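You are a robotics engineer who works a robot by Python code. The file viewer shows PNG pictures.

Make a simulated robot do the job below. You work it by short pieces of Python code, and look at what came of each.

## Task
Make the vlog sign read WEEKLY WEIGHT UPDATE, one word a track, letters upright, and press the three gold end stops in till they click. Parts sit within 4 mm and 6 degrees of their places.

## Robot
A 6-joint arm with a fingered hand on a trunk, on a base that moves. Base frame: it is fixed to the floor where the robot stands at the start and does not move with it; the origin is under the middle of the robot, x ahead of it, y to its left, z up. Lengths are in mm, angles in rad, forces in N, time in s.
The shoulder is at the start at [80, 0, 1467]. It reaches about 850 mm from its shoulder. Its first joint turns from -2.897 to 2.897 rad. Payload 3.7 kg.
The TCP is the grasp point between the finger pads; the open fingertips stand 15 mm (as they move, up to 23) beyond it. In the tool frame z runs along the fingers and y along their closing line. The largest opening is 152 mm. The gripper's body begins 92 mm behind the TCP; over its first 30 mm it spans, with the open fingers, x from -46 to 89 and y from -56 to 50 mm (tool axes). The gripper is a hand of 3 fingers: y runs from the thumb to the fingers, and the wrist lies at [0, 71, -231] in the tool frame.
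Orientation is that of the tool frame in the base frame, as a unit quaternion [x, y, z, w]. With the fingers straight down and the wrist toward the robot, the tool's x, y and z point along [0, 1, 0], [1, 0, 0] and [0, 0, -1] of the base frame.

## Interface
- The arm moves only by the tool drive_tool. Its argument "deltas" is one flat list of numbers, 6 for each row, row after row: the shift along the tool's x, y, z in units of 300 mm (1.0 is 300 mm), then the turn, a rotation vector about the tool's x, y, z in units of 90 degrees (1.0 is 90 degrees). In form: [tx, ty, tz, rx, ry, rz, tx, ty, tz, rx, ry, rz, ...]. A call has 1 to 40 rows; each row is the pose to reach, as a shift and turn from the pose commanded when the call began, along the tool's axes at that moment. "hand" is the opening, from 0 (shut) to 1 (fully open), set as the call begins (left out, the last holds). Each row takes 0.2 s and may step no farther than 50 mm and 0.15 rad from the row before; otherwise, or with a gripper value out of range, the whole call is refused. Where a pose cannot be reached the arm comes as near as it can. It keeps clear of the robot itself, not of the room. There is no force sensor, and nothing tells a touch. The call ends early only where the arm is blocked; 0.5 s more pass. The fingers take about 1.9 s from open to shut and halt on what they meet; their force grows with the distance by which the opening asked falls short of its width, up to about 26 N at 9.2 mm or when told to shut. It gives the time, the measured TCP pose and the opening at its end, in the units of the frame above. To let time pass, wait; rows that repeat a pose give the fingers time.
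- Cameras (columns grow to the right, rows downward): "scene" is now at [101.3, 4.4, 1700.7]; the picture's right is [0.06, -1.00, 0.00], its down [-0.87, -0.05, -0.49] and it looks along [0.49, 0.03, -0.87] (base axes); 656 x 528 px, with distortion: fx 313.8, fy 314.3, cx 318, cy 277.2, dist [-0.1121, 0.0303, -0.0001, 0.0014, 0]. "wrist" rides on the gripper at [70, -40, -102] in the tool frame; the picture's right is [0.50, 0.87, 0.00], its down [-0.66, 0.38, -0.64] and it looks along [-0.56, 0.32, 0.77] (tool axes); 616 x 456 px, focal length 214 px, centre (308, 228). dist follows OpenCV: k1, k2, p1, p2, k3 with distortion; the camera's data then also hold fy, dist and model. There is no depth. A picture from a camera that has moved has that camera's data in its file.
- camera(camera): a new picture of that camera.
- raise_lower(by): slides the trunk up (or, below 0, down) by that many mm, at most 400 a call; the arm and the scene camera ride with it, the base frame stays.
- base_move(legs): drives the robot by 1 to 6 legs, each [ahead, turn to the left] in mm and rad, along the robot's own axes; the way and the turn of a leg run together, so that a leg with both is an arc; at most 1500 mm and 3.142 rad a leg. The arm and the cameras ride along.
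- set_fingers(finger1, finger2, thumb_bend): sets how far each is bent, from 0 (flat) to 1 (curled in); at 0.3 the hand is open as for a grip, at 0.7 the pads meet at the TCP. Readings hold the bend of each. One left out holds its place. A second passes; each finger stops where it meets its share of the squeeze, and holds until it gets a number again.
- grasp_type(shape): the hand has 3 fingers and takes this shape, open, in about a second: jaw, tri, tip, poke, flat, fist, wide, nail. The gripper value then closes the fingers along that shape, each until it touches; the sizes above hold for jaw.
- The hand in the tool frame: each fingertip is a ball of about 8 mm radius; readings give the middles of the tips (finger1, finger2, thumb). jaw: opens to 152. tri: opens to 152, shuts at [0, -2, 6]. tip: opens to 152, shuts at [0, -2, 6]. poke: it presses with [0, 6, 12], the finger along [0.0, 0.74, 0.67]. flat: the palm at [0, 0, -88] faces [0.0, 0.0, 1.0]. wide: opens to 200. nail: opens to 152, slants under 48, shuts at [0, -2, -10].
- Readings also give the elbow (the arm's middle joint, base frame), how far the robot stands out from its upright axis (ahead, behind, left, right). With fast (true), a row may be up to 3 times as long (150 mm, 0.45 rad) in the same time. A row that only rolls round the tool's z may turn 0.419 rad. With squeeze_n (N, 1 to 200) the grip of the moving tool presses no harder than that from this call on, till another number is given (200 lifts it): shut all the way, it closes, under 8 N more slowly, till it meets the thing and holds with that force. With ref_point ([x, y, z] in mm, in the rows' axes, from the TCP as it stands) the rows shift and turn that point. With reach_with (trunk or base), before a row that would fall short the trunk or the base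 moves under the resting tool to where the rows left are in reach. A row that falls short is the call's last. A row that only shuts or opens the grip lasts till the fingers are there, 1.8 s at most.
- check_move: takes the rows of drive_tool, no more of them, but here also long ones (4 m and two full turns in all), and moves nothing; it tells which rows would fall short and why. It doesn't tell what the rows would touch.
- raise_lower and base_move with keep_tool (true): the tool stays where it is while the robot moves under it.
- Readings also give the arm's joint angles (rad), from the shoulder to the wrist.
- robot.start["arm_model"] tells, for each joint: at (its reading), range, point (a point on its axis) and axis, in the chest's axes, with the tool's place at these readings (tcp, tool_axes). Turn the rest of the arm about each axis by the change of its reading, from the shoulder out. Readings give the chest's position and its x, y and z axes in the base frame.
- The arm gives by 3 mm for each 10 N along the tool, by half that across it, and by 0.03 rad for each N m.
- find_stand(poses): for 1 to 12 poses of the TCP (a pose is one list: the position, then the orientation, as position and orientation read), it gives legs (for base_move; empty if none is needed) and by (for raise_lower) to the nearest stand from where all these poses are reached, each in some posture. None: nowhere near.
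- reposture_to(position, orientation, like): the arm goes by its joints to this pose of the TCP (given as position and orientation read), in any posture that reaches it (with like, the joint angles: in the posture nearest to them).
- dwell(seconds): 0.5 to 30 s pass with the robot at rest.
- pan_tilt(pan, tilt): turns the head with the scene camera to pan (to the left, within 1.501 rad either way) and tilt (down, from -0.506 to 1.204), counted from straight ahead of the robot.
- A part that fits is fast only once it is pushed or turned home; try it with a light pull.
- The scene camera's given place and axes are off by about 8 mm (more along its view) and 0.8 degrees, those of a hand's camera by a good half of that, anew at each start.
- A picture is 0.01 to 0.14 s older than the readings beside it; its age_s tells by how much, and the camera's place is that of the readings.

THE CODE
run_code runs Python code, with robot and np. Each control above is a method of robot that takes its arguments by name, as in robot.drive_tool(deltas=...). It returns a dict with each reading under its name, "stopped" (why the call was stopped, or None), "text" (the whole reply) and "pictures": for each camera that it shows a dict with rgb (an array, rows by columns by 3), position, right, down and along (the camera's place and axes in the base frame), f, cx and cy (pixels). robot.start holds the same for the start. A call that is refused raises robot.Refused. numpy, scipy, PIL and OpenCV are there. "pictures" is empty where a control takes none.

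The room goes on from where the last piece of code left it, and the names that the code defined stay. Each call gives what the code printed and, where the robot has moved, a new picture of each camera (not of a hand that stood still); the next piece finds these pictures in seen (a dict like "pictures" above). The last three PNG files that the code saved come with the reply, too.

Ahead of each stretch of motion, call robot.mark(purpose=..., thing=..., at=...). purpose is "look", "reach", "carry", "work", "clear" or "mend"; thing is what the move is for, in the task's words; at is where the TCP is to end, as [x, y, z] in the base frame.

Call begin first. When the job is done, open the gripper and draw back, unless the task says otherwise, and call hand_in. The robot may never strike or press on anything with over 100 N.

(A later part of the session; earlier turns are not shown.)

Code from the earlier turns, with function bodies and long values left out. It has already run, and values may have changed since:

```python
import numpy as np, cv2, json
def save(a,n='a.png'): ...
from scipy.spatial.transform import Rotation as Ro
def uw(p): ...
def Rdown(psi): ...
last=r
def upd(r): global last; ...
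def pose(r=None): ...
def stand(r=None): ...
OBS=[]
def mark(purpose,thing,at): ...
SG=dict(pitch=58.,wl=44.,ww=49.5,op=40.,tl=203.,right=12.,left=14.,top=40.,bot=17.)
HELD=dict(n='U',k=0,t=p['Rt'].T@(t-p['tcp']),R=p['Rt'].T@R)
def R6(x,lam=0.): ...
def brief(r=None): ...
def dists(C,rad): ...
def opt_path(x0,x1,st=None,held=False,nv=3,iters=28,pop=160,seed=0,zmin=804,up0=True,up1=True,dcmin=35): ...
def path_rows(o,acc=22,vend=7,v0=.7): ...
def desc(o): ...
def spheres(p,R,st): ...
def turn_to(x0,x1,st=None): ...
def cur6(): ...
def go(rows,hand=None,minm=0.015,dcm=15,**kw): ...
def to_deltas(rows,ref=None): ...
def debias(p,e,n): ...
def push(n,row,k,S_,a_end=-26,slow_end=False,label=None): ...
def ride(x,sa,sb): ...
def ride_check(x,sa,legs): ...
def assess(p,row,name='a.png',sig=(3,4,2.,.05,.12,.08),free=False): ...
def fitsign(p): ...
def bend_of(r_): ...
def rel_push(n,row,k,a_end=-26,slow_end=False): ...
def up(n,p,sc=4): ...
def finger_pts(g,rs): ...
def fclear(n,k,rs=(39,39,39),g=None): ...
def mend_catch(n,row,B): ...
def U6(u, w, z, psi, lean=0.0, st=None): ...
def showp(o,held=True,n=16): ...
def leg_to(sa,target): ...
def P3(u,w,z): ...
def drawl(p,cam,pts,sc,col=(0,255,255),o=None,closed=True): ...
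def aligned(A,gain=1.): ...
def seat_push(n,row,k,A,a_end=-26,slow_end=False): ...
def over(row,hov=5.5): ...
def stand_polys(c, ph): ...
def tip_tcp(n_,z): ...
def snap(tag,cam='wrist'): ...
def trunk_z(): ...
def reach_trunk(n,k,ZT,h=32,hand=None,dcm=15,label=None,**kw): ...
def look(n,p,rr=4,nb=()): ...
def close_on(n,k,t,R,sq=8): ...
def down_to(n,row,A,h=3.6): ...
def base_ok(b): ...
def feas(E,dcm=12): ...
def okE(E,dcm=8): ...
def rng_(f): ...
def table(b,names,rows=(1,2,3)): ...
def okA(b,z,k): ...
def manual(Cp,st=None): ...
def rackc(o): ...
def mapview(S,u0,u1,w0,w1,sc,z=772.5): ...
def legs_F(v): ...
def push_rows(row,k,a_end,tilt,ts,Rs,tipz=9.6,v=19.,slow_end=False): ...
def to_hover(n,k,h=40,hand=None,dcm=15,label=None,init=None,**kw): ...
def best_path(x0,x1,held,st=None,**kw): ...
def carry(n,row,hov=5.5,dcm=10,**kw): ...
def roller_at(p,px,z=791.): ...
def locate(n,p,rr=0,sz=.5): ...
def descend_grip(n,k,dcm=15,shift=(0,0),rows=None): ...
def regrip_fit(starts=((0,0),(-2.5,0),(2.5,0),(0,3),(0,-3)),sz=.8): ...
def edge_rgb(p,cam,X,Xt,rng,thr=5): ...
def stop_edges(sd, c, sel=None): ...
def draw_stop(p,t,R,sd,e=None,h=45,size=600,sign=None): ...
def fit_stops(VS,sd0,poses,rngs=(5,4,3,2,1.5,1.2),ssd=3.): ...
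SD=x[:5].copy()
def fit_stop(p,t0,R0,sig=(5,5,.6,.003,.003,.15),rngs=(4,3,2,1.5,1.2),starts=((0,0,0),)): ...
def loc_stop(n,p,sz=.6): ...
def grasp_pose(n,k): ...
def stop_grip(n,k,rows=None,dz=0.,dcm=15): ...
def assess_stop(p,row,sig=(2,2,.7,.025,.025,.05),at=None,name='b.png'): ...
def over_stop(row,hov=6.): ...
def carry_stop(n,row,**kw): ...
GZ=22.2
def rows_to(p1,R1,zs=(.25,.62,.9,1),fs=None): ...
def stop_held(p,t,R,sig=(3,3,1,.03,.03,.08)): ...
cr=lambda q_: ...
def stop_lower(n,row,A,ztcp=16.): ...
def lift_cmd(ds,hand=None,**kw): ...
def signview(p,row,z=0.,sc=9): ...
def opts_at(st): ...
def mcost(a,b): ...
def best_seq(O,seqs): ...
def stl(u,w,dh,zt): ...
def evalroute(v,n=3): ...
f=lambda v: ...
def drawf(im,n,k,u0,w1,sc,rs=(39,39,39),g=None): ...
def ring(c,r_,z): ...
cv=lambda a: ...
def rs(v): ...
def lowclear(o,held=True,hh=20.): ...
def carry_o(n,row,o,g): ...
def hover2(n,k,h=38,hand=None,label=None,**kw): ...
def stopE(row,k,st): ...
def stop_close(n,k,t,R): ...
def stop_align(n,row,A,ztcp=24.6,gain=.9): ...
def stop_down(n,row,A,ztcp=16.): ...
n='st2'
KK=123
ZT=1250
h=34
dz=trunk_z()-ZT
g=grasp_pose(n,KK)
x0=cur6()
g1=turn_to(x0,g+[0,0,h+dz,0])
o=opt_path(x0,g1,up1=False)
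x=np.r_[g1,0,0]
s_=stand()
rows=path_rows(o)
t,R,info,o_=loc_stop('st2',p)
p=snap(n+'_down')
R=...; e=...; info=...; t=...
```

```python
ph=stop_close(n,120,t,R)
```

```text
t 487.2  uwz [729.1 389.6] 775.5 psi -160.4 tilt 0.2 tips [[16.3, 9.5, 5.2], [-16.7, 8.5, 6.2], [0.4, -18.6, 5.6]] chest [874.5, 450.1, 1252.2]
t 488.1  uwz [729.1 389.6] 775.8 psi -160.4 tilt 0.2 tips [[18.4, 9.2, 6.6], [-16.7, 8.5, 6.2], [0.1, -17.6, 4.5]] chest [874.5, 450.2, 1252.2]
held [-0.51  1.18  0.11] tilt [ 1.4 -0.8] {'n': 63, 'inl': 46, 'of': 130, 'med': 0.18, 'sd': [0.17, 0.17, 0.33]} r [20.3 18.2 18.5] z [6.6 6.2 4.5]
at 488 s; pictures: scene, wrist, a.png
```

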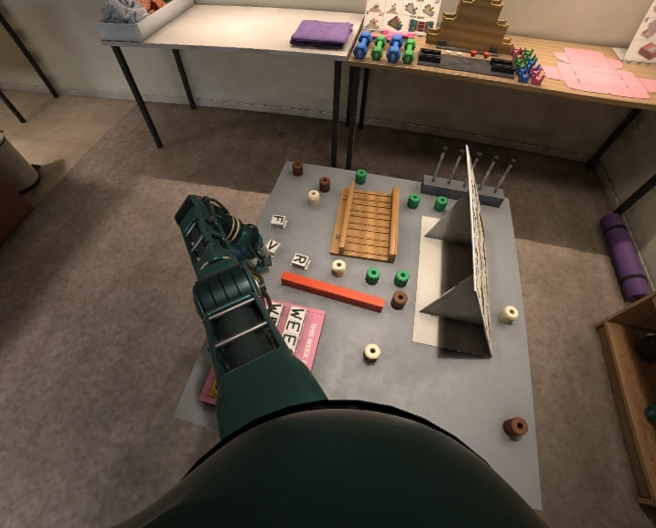

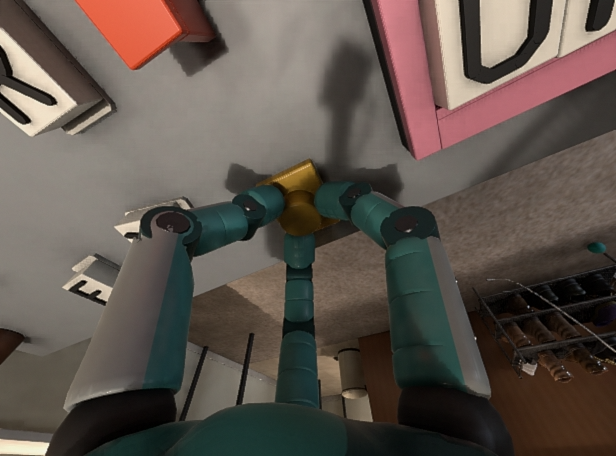

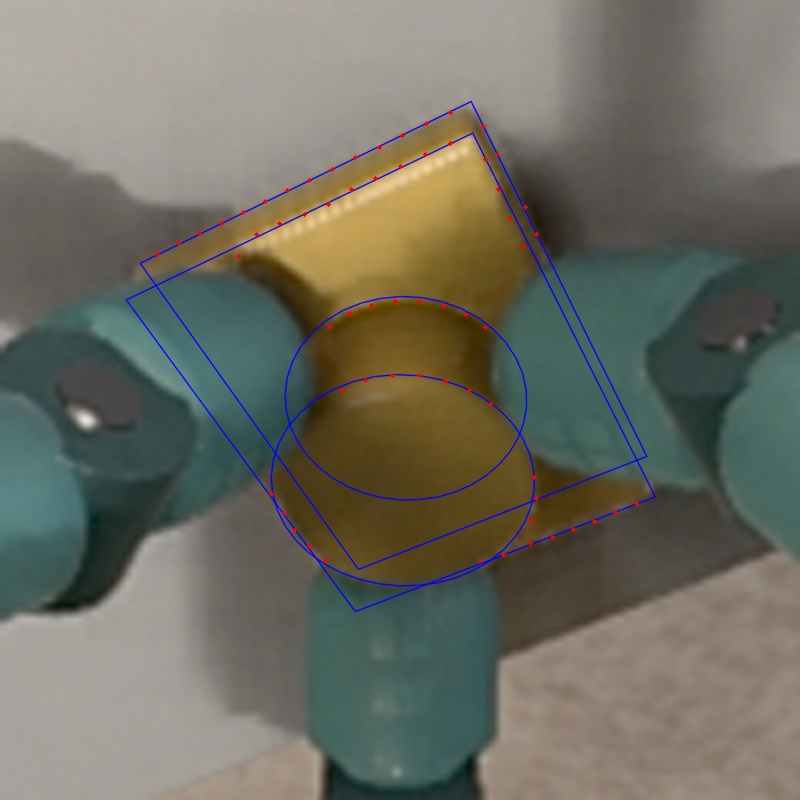

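```python
gw=over_stop(2);mark("carry","gold end stop",gw-[0,0,13.5,0])
upd(robot.raise_lower(by=float(1455-trunk_z())));brief();assert not last['stopped']
p=snap(n+'_lift');H0=dict(HELD);save(np.hstack([cr(ph),cr(p)]),'c.png')
o_=stop_held(p,p['tcp']+p['Rt']@HELD['t'],p['Rt']@HELD['R'],sig=(2,2,1,.02,.02,.05));save(o_,'a.png')
x0=cur6();g=turn_to(x0,over_stop(2));o=opt_path(x0,g,held=True,up0=False,zmin=810);print(desc(o));showp(o,True,12)
```

```text
t 491.3  uwz [731.  390.4] 979.2 psi -160.4 tilt 0.1 tips [[18.4, 9.2, 6.6], [-16.7, 8.5, 6.2], [0.1, -17.6, 4.5]] chest [874.7, 451.2, 1453.8]
held [-1.15  0.56  0.61] tilt [2.3 1. ] {'n': 60, 'inl': 45, 'of': 130, 'med': 0.2, 'sd': [0.16, 0.18, 0.35]} r [20.7 17.9 18.4] z [6.6 6.2 4.5]
T 9 pen 0.0 card 258 col 91 mq 0.09 D 600 tilt 0
[731. 390.] 979 psi -160 tilt 0 [-0.59  0.92  0.54 -0.68 -1.61 -1.35] D 600 dc 261 col 184 elz 1274 r 548
[716. 346.] 959 psi -160 tilt 0 [-0.62  0.68  0.94 -0.69 -1.75 -1.43] D 571 dc 258 col 166 elz 1211 r 505
[703. 307.] 941 psi -159 tilt 0 [-0.66  0.53  1.14 -0.7  -1.82 -1.44] D 547 dc 263 col 151 elz 1178 r 468
[691. 272.] 924 psi -159 tilt 0 [-0.7   0.42  1.28 -0.7  -1.85 -1.43] D 528 dc 274 col 139 elz 1157 r 435
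[680. 239.] 909 psi -159 tilt 0 [-0.74  0.32  1.38 -0.69 -1.88 -1.4 ] D 512 dc 289 col 128 elz 1141 r 405
[669. 206.] 894 psi -158 tilt 0 [-0.79  0.23  1.46 -0.69 -1.89 -1.36] D 499 dc 308 col 118 elz 1129 r 375
[658. 173.] 878 psi -158 tilt 0 [-0.85  0.14  1.52 -0.67 -1.9  -1.3 ] D 489 dc 328 col 109 elz 1121 r 347
[648. 144.] 865 psi -158 tilt 0 [-0.91  0.07  1.55 -0.65 -1.91 -1.23] D 482 dc 348 col 102 elz 1116 r 322
[639. 118.] 853 psi -157 tilt 0 [-0.97  0.01  1.58 -0.63 -1.92 -1.16] D 478 dc 350 col 96 elz 1113 r 302
[632.  97.] 841 psi -157 tilt 0 [-1.03 -0.03  1.58 -0.61 -1.91 -1.09] D 478 dc 349 col 92 elz 1112 r 287
[628.  84.] 824 psi -157 tilt 0 [-1.06 -0.04  1.53 -0.58 -1.88 -1.03] D 486 dc 349 col 91 elz 1111 r 278
[627.  80.] 804 psi -157 tilt 0 [-1.07 -0.04  1.44 -0.57 -1.82 -0.97] D 502 dc 350 col 91 elz 1111 r 275
at 491 s; pictures: scene, wrist, c.png, a.png
```

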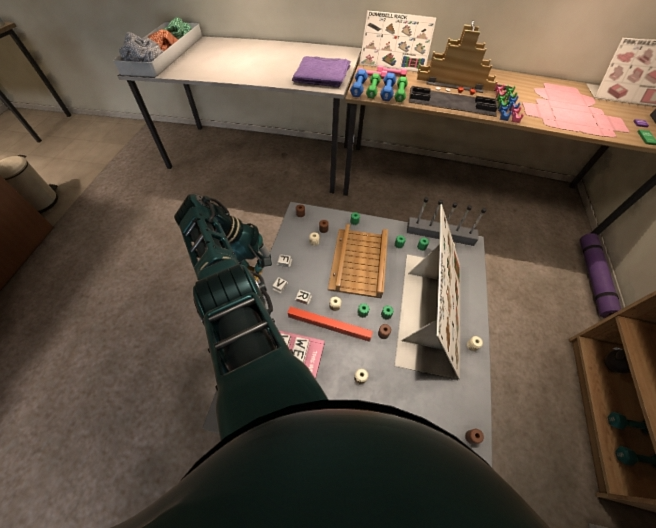

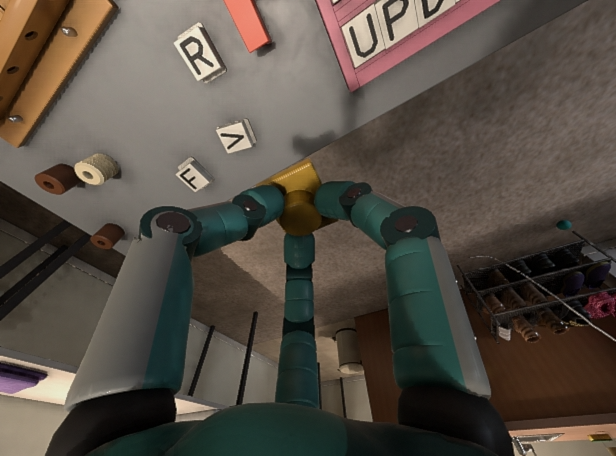

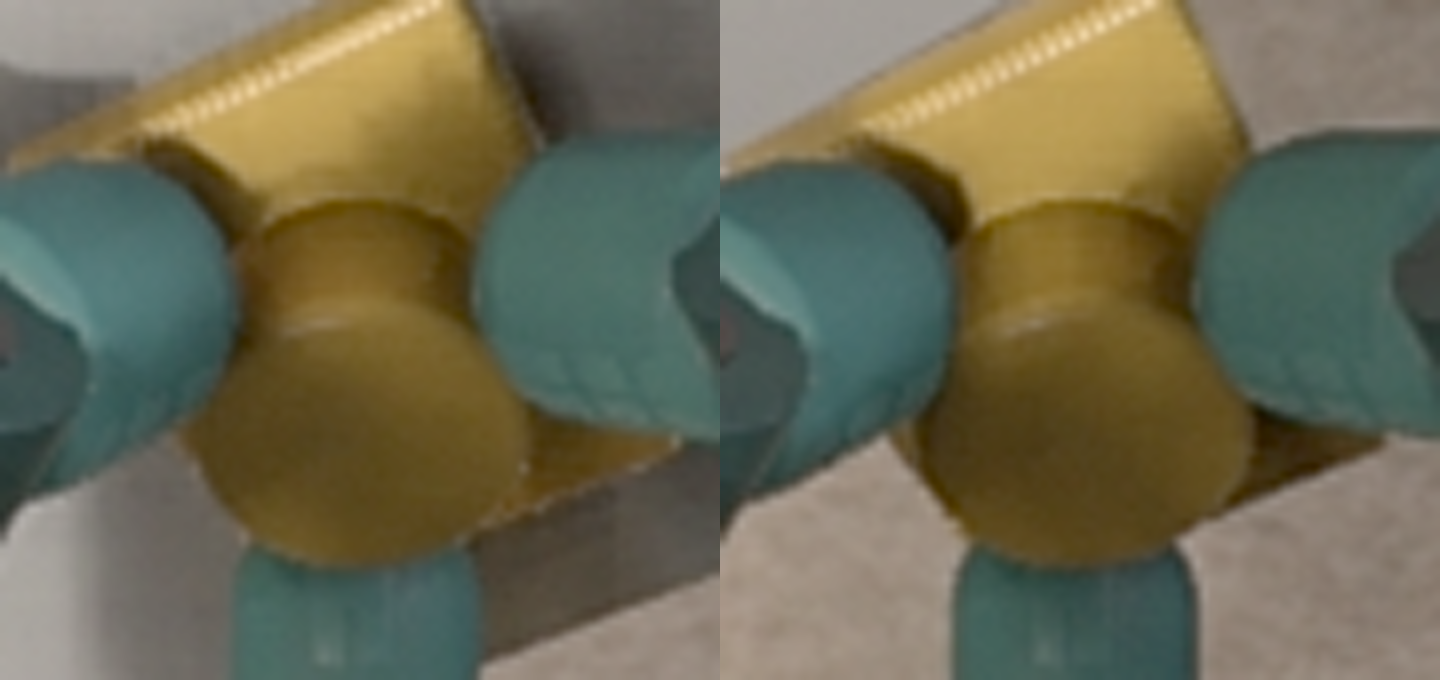

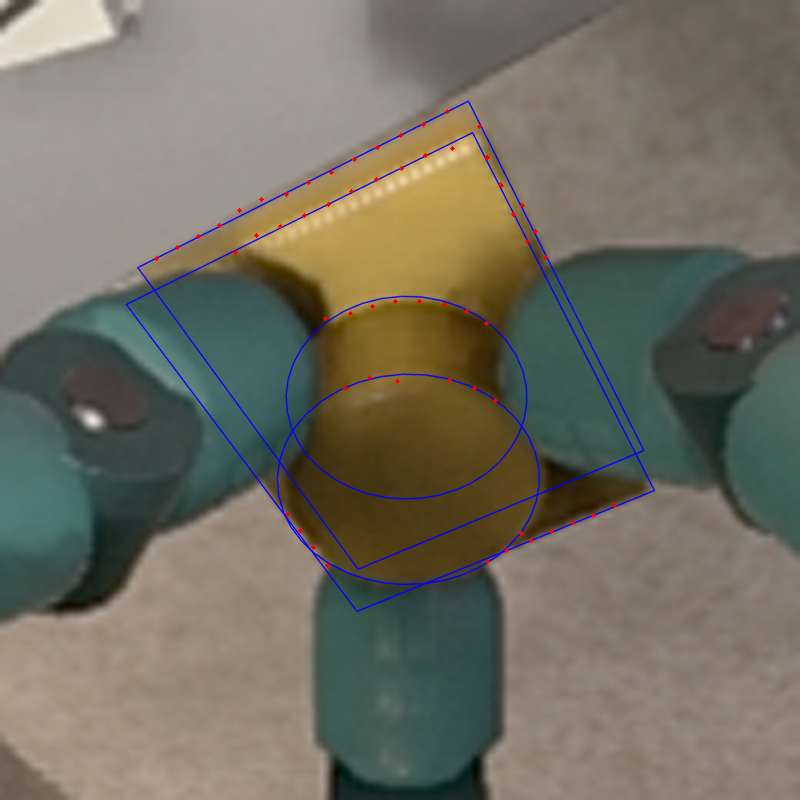

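```python
rows=path_rows(o,acc=14,vend=5,v0=.6);print(np.c_[uw(rows[:,:3]),rows[:,2]].round(1)[-5:])
go(rows,dcm=10);p=snap(n+'_over');A=assess_stop(p,2)
```

```text
[[649.4 147.8 866.6]
 [636.1 108.1 848. ]
 [628.4  85.2 826.6]
 [626.7  80.  808.7]
 [626.6  79.8 803.7]]
rows 12 D 598 mq 0.09 dq 0.22 card 258 | t 494.1  uwz [624.3  78.3] 805.7 psi -157.0 tilt 0.0 tips [[18.4, 9.2, 6.6], [-16.7, 8.5, 6.2], [0.1, -17.6, 4.5]] chest [874.5, 451.4, 1453.8]
   miss [-2.  2.  2.] [-0. -0.  0.]
  sign [-0.1 -1.8  1.1] 174 0.11 | in tool [-0.21  1.31  0.43] {'n': 41, 'inl': 34, 'of': 116, 'med': 0.21, 'sd': [0.35, 0.23, 0.41]}
  stop bottom rel window [3.55 3.98 7.08] rot [-1.7  2.8 -0.2] tcp z over sign 29.7
at 494 s; pictures: scene, wrist, b.png
```

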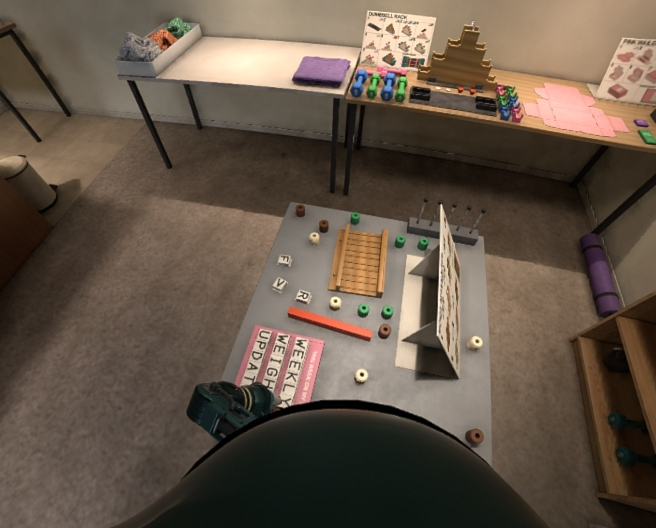

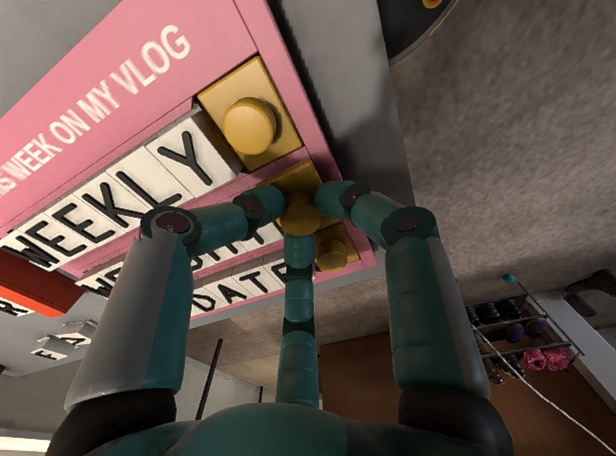

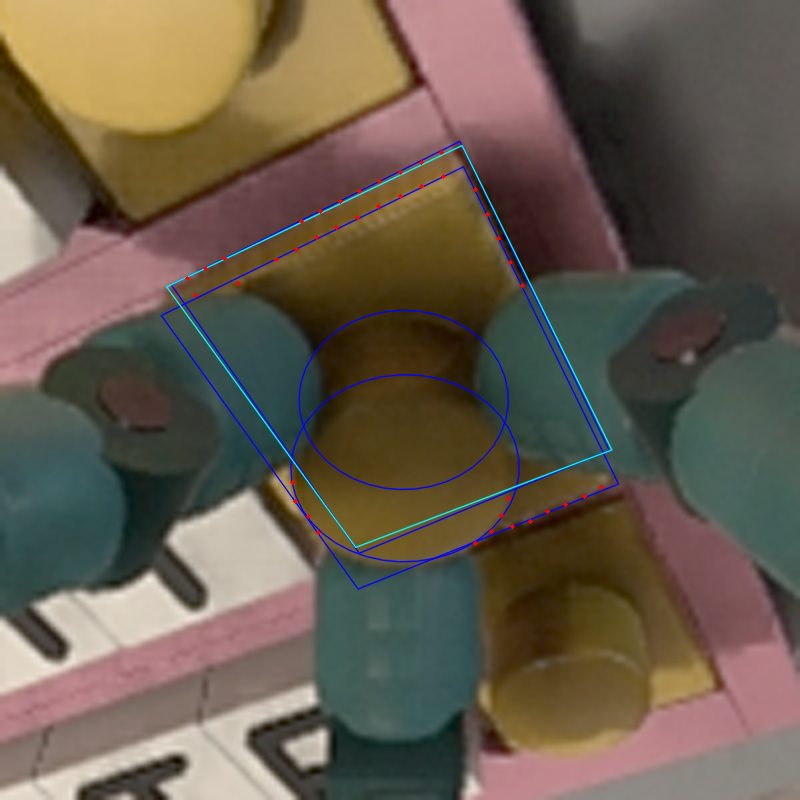

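```python
A=stop_align(n,2,A,ztcp=25.2,gain=.95)
```

```text
rows 1 D 505 mq 0.20 dq 0.04 card 351 | t 494.7  uwz [628.6  80.8] 801.6 psi -157.0 tilt 0.0 tips [[18.4, 9.2, 6.6], [-16.7, 8.5, 6.2], [0.1, -17.6, 4.5]] chest [874.9, 451.1, 1453.8]
   miss [ 0.5 -0.2  0.4] [ 0.  0. -0.]
  sign [ 0.4 -1.   1.9] 180 0.1 | in tool [-0.08  1.27  0.25] {'n': 43, 'inl': 38, 'of': 116, 'med': 0.11, 'sd': [0.34, 0.19, 0.37]}
  stop bottom rel window [ 0.6  -1.06  2.32] rot [-1.5  3.  -0. ] tcp z over sign 24.8
at 495 s; pictures: scene, wrist, b.png
```

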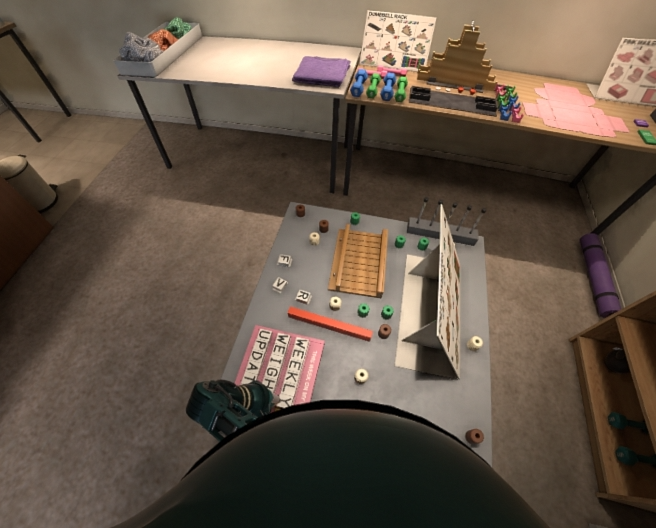

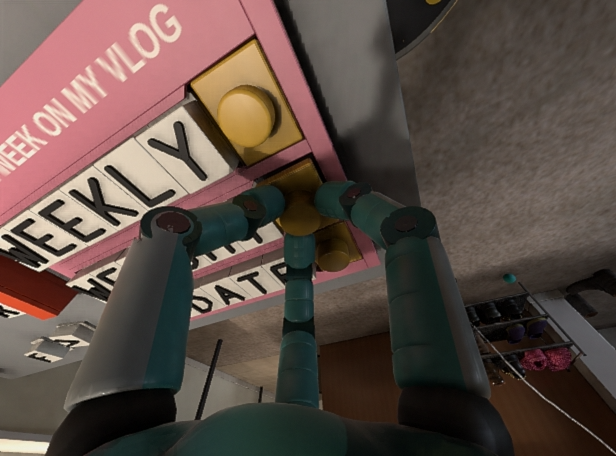

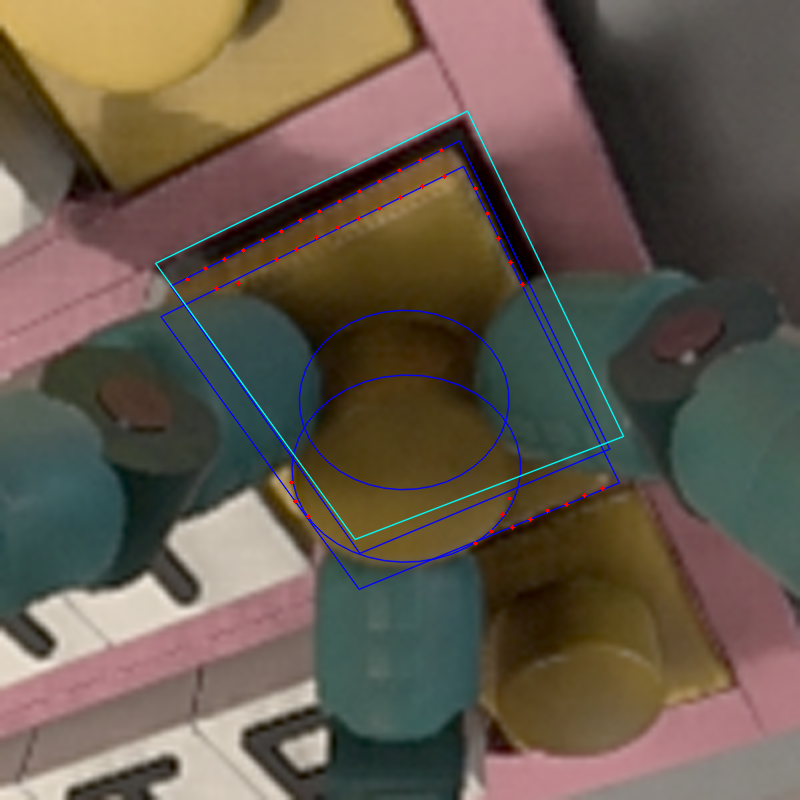

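```python
p0_=OBS[-1];p0,R0=pose();Rs=A['Rs'];d=Rs@np.array([.3,.95,0]);rv=Ro.from_matrix(R0).as_rotvec();z0=A['ts'][2]
go(np.array([np.r_[(p0+d)[:2],z0+z,rv] for z in (24.2,22.6,20,17,15.8)]))
p1=snap(n+'_in');ts,Rs,i1=fitsign(p1);print('rel window',np.round(Rs.T@(p1['tcp']-ts),1))
save(np.hstack([cr(p0_),cr(p1)]),'a.png');save(signview(p1,2),'c.png')
```

```text
rows 5 D 512 mq 0.20 dq 0.02 card 350 | t 496.2  uwz [626.6  83.1] 794.2 psi -156.8 tilt 0.2 tips [[17.3, 10.3, 5.6], [-17.5, 10.6, 6.5], [0.6, -16.8, 4.8]] chest [873.7, 450.8, 1454.1]
   miss [-1.5 -2.4  1.6] [-0.03  0.16  0.16]
rel window [-0.6  1.3 19.2]
at 496 s; pictures: scene, wrist, a.png, c.png
```

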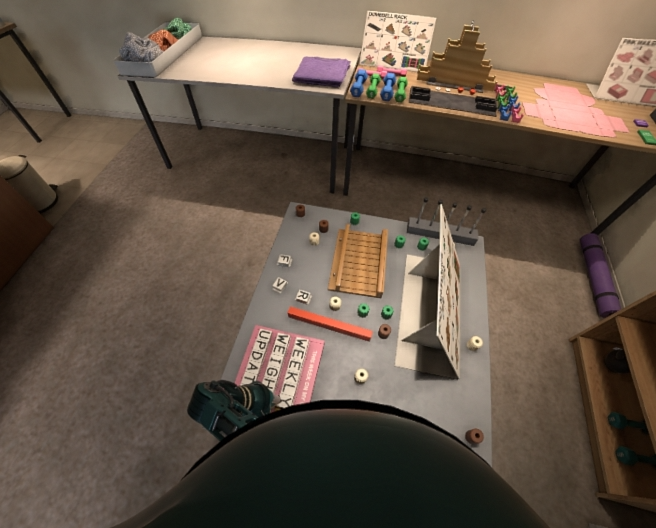

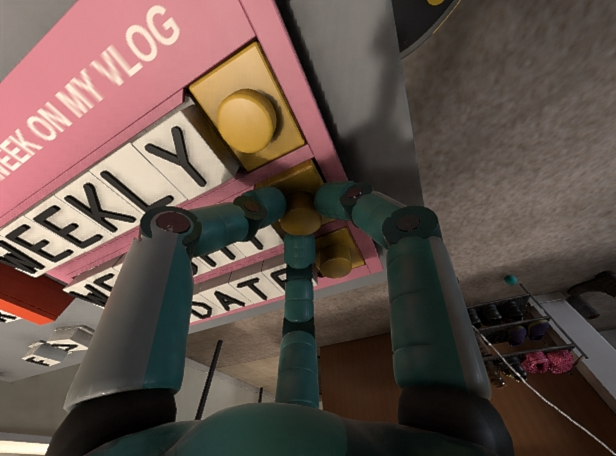

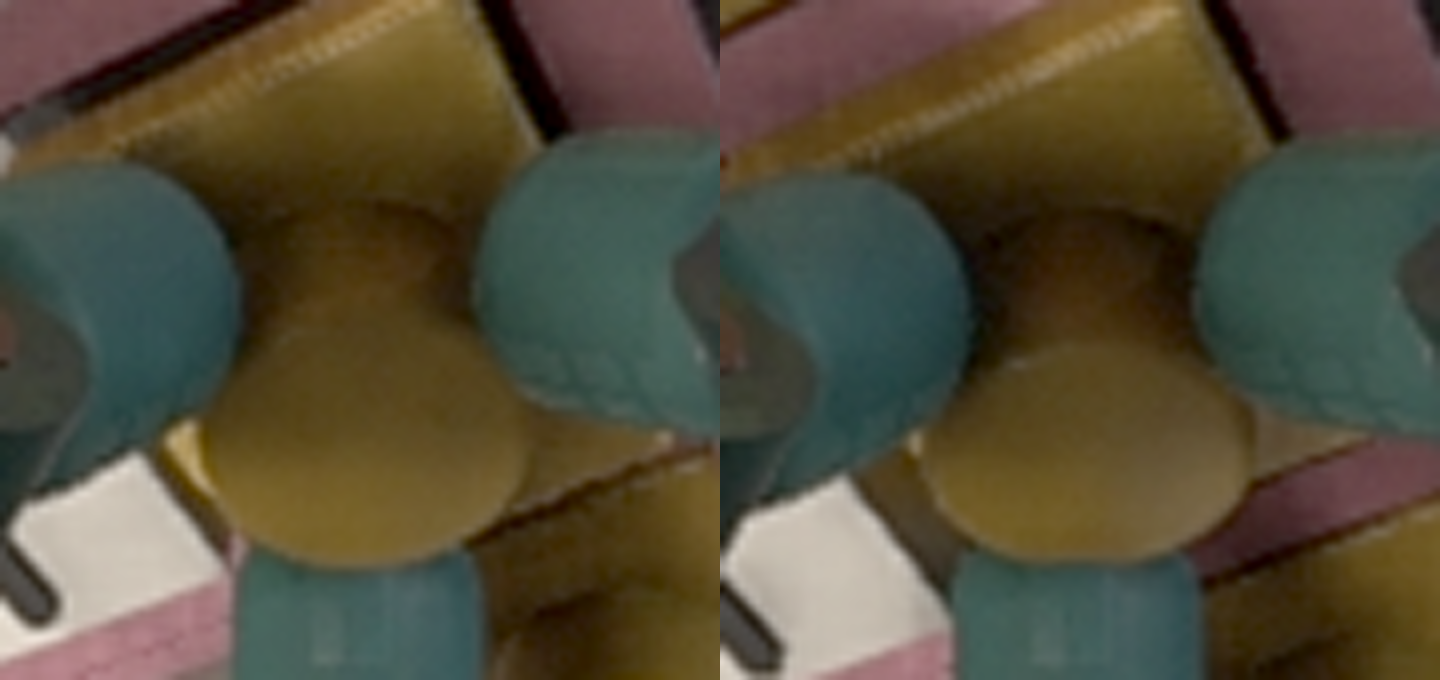

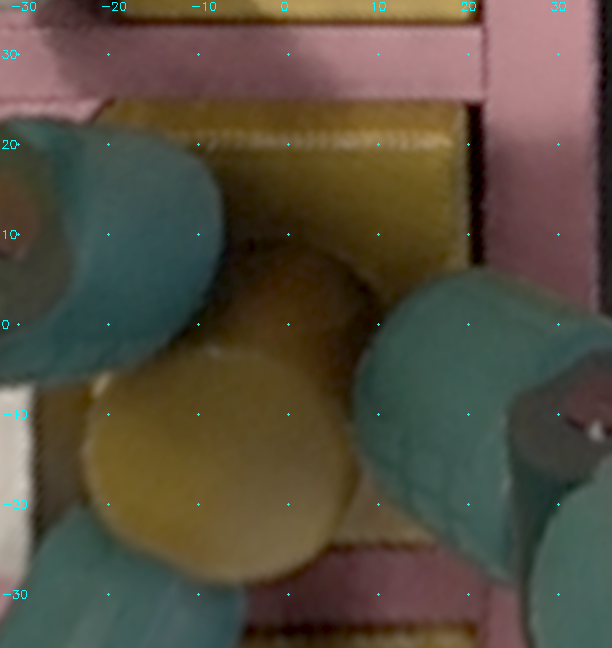

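```python
ts,Rs,i1=fitsign(p1);out=[]
for rx in (.05,.12,.2):
    t0=ts+Rs@[-.5,1.5,-23.7*rx];R0_=Rs@Ro.from_rotvec([rx,0,0]).as_matrix()
    t_,R_,i_,e_=fit_stop(p1,t0,R0_,sig=(2,2,2,.1,.06,.05),rngs=(3,2,1.5,1.2),starts=((0,0,0),(1,0,0),(0,1,0),(0,-1,0)));out.append((i_['inl'],t_,R_,e_))
    print(np.round(Rs.T@(t_-ts),2),np.round(np.degrees(Ro.from_matrix(Rs.T@R_).as_rotvec()),1),i_)
_,t_,R_,e_=max(out,key=lambda o:o[0]);save(draw_stop(p1,t_,R_,SD,e_,h=52,size=800,sign=(ts,Rs,2)),'b.png')
for c in ((19.45,23.77,0),(-19.45,23.77,0),(19.45,-23.77,0),(-19.45,-23.77,0),(0,-23.77,7.9)): print(c,np.round(Rs.T@(t_+R_@np.array(c)-ts),1))
```

```text
[ 0.08  1.69 -2.  ] [ 5.4  1.  -0.6] {'n': 46, 'inl': 41, 'of': 126, 'med': 0.15, 'sd': [0.21, 0.21, 0.3]}
[ 0.49  2.63 -1.86] [10.  -0.9 -0. ] {'n': 47, 'inl': 36, 'of': 125, 'med': 0.12, 'sd': [0.21, 0.21, 0.26]}
[ 0.74  3.87 -1.37] [14.5 -1.4  0.1] {'n': 44, 'inl': 40, 'of': 126, 'med': 0.12, 'sd': [0.22, 0.34, 0.3]}
(19.45, 23.77, 0) [19.8 25.2 -0.1]
(-19.45, 23.77, 0) [-19.1  25.5   0.6]
(19.45, -23.77, 0) [ 19.3 -22.2  -4.6]
(-19.45, -23.77, 0) [-19.6 -21.8  -3.9]
(0, -23.77, 7.9) [ -0.  -22.7   3.7]
at 496 s; pictures: b.png
```

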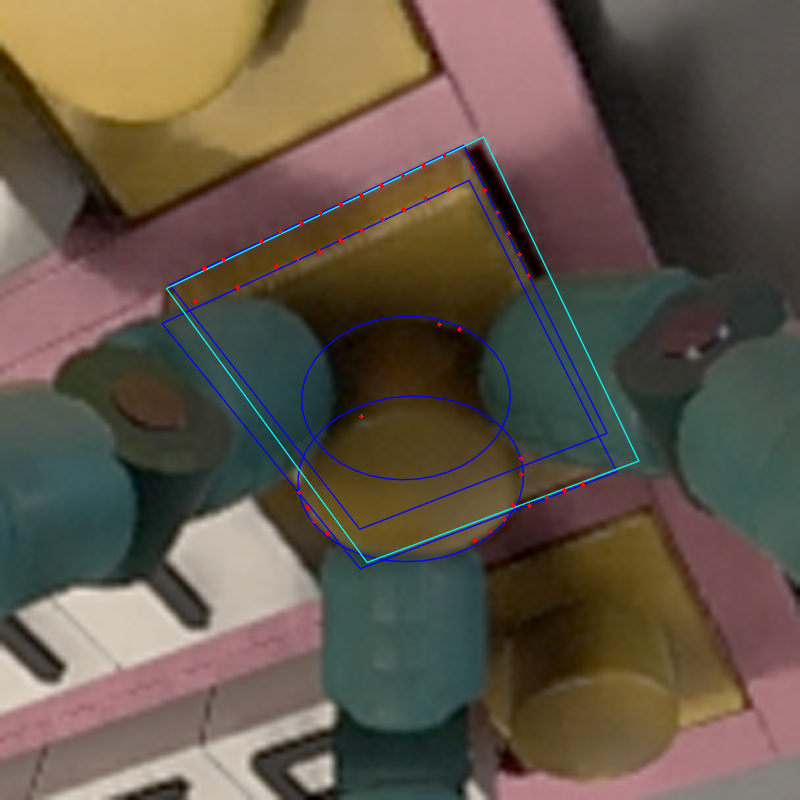

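```python
def cmd(ds,Rs,hand=None):
    R=pose()[1];dl=[]
    for d in ds: dl+=[float(v) for v in R.T@(Rs@np.array(d,float))/300]+[0.]*3
    r=upd(robot.drive_tool(deltas=dl,**({} if hand is None else dict(hand=hand))));brief();return r
mark("mend","gold end stop",pose()[0]+Rs@[1,-1.8,-3])
cmd([(.2,-.4,2.2),(1.1,-1.8,2.2),(1.1,-1.8,1.),(1.1,-1.8,-.6)],Rs)
p1b=snap(n+'_in');ts,Rs,i1=fitsign(p1b);print('rel window',np.round(Rs.T@(p1b['tcp']-ts),1),ts[2])
save(np.hstack([cr(p1),cr(p1b)]),'a.png');save(np.hstack([signview(p1,2),signview(p1b,2),signview([q_ for q_ in OBS if q_['tag']=='st1_in'][0],1)]),'c.png')
```

```text
t 497.4  uwz [628.1  81. ] 794.9 psi -156.8 tilt 0.5 tips [[17.7, 10.0, 7.0], [-17.2, 10.0, 7.9], [0.6, -16.8, 4.8]] chest [872.8, 451.8, 1454.3]
rel window [-0.1  0.1 19.1] 775.8129643845871
at 497 s; pictures: scene, wrist, a.png, c.png
```

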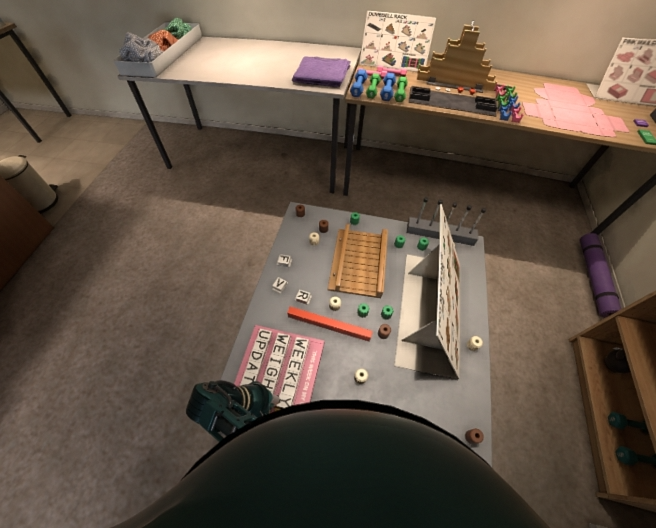

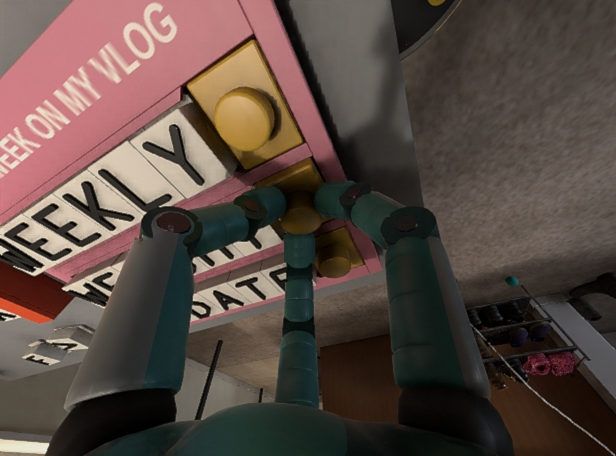

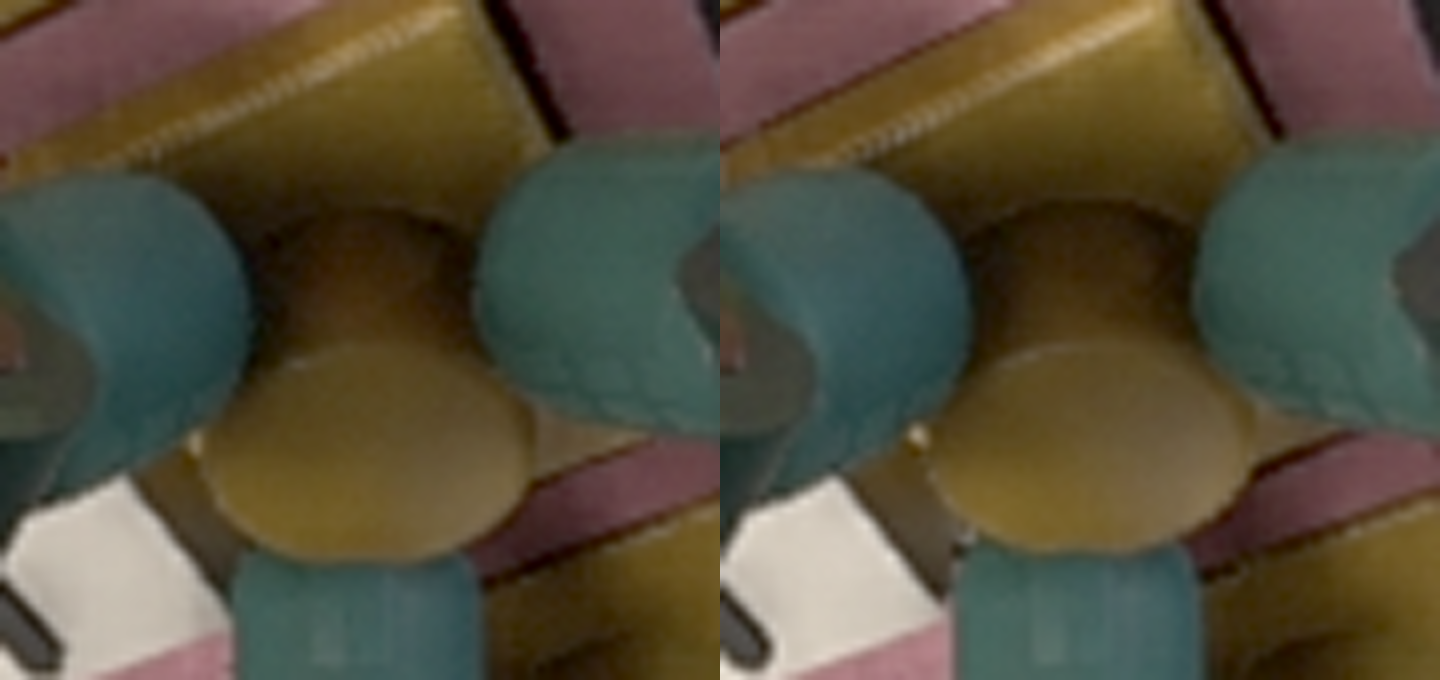

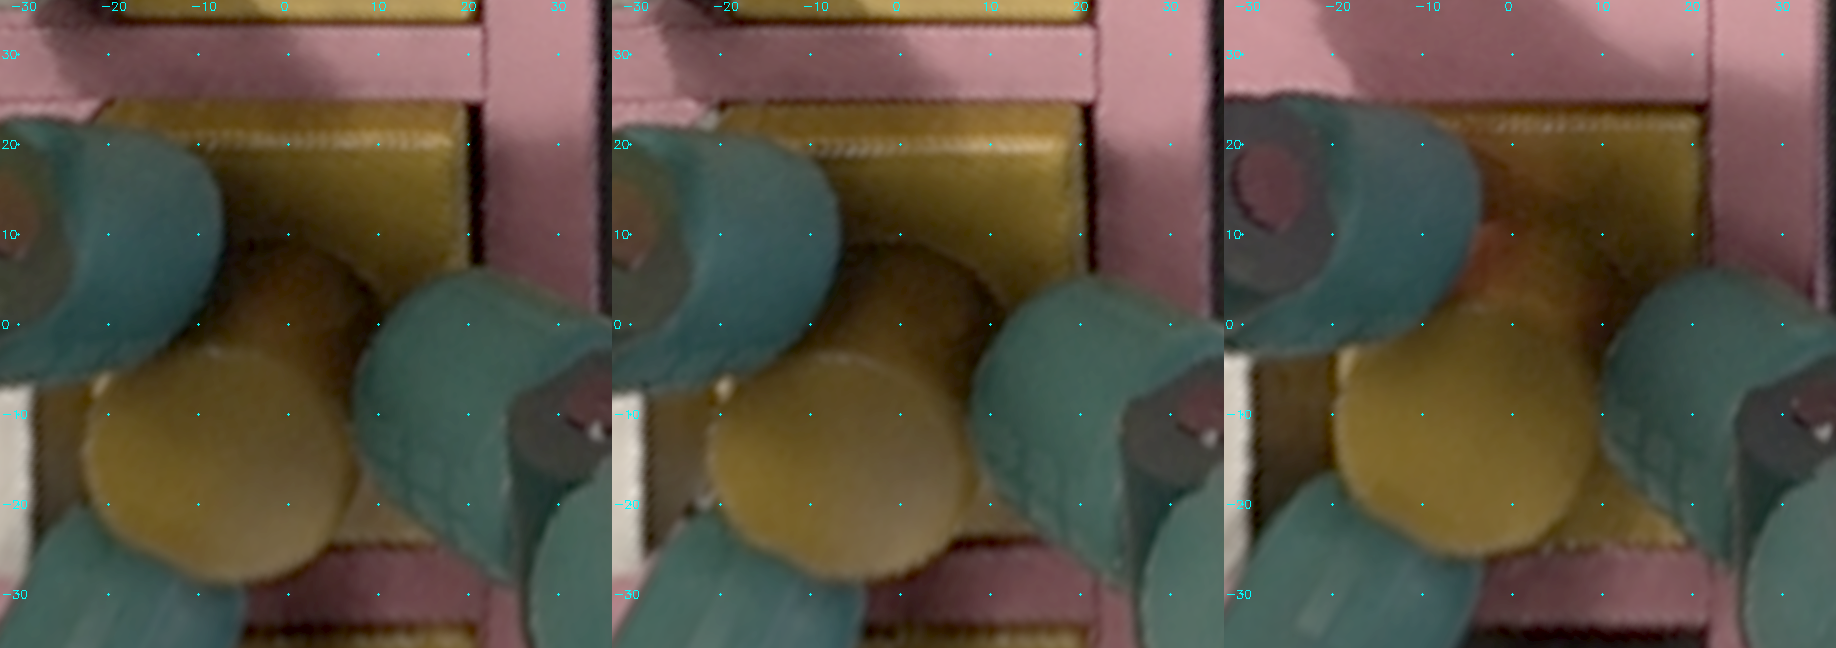

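```python
def stopfit_free(p,row,rxs=(.05,.12,.18),z0=None):
    ts,Rs,i1=fitsign(p);wc=ts+Rs@[0,(2-row)*SG['pitch'],0];out=[];hz=(Rs.T@(p['tcp']-wc))
    for rx in rxs:
        R0_=Rs@Ro.from_rotvec([rx,0,0]).as_matrix();t0=wc+Rs@[hz[0]+.5,hz[1],hz[2]-6]-R0_@[0,0,GZ-6]
        t_,R_,i_,e_=fit_stop(p,t0,R0_,sig=(2,2,1.2,.1,.06,.05),rngs=(3,2,1.5,1.2),starts=((0,0,0),(1,0,0),(0,1,0),(0,-1,0)));out.append((i_['inl'],t_,R_,e_))
        print(np.round(Rs.T@(t_-wc),2),np.round(np.degrees(Ro.from_matrix(Rs.T@R_).as_rotvec()),1),i_,[np.round(Rs.T@(t_+R_@np.array(c)-wc),1)[1:].tolist() for c in ((0,23.77,0),(0,-23.77,0),(0,-23.77,7.9))])
    _,t_,R_,e_=max(out,key=lambda o:o[0]);return draw_stop(p,t_,R_,SD,e_,h=52,size=800,sign=(ts,Rs,row)),t_,R_,ts,Rs
o_,t_,R_,ts,Rs=stopfit_free(p1b,2)
big=cv2.resize((255*(p1b['rgb'][145:255,240:350]/255.)**.6).astype(np.uint8),(800,800),interpolation=cv2.INTER_CUBIC)
save(np.hstack([o_,big]),'b.png')
```

```text
[ 0.67  2.09 -1.8 ] [ 7.8  2.8 -1.4] {'n': 48, 'inl': 35, 'of': 125, 'med': 0.14, 'sd': [0.22, 0.23, 0.34]} [[25.6, 1.4], [-21.4, -5.0], [-22.5, 2.8]]
[ 1.4   2.11 -1.84] [ 8.  -2.9  1.2] {'n': 53, 'inl': 40, 'of': 125, 'med': 0.11, 'sd': [0.21, 0.28, 0.4]} [[25.6, 1.4], [-21.4, -5.1], [-22.5, 2.7]]
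[ 1.1   1.93 -3.32] [ 9.4 -2.2  1. ] {'n': 50, 'inl': 41, 'of': 125, 'med': 0.11, 'sd': [0.2, 0.31, 0.39]} [[25.4, 0.5], [-21.5, -7.2], [-22.8, 0.6]]
at 497 s; pictures: b.png
```

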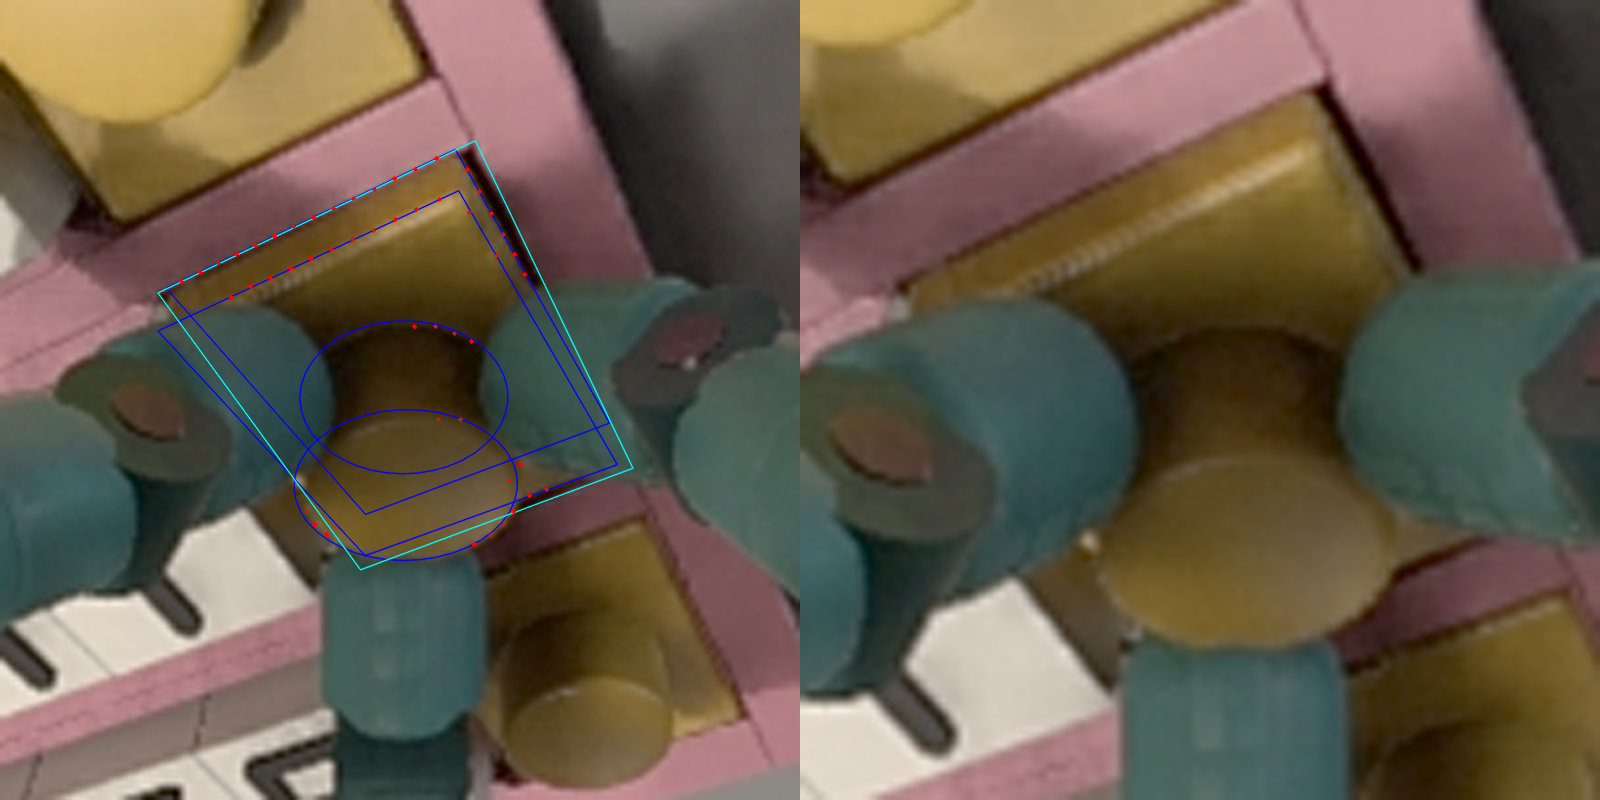

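```python
cmd([(0,0,3.5),(0,-.3,6),(0,-.8,7.2)],Rs)
p1c=snap(n+'_up');ts,Rs,i1=fitsign(p1c);print('rel window',np.round(Rs.T@(p1c['tcp']-ts),1),ts[2])
o_,t_,R_,ts,Rs=stopfit_free(p1c,2,rxs=(0,.07,.14))
big=cv2.resize((255*(p1c['rgb'][145:255,240:350]/255.)**.6).astype(np.uint8),(800,800),interpolation=cv2.INTER_CUBIC)
save(np.hstack([o_,big]),'b.png');save(np.hstack([cr(p0_),cr(p1c)]),'a.png')
```

```text
t 498.4  uwz [628.1  80.3] 798.5 psi -156.8 tilt 0.1 tips [[17.4, 11.3, 6.8], [-16.7, 7.7, 6.0], [0.1, -17.8, 6.1]] chest [873.3, 449.3, 1453.7]
rel window [ 1.1 -0.3 22.8] 775.6838632822002
[ 2.26 -0.19  0.66] [1.  0.3 0.1] {'n': 47, 'inl': 41, 'of': 128, 'med': 0.11, 'sd': [0.16, 0.2, 0.36]} [[23.6, 1.1], [-24.0, 0.3], [-24.1, 8.1]]
[ 2.26 -0.15  0.69] [1.2 0.4 0.1] {'n': 48, 'inl': 42, 'of': 128, 'med': 0.14, 'sd': [0.16, 0.23, 0.35]} [[23.6, 1.2], [-23.9, 0.2], [-24.1, 8.1]]
[ 2.27 -0.11  0.71] [1.3 0.4 0.1] {'n': 48, 'inl': 42, 'of': 128, 'med': 0.14, 'sd': [0.16, 0.25, 0.33]} [[23.7, 1.2], [-23.9, 0.2], [-24.0, 8.1]]
at 498 s; pictures: scene, wrist, b.png, a.png
```

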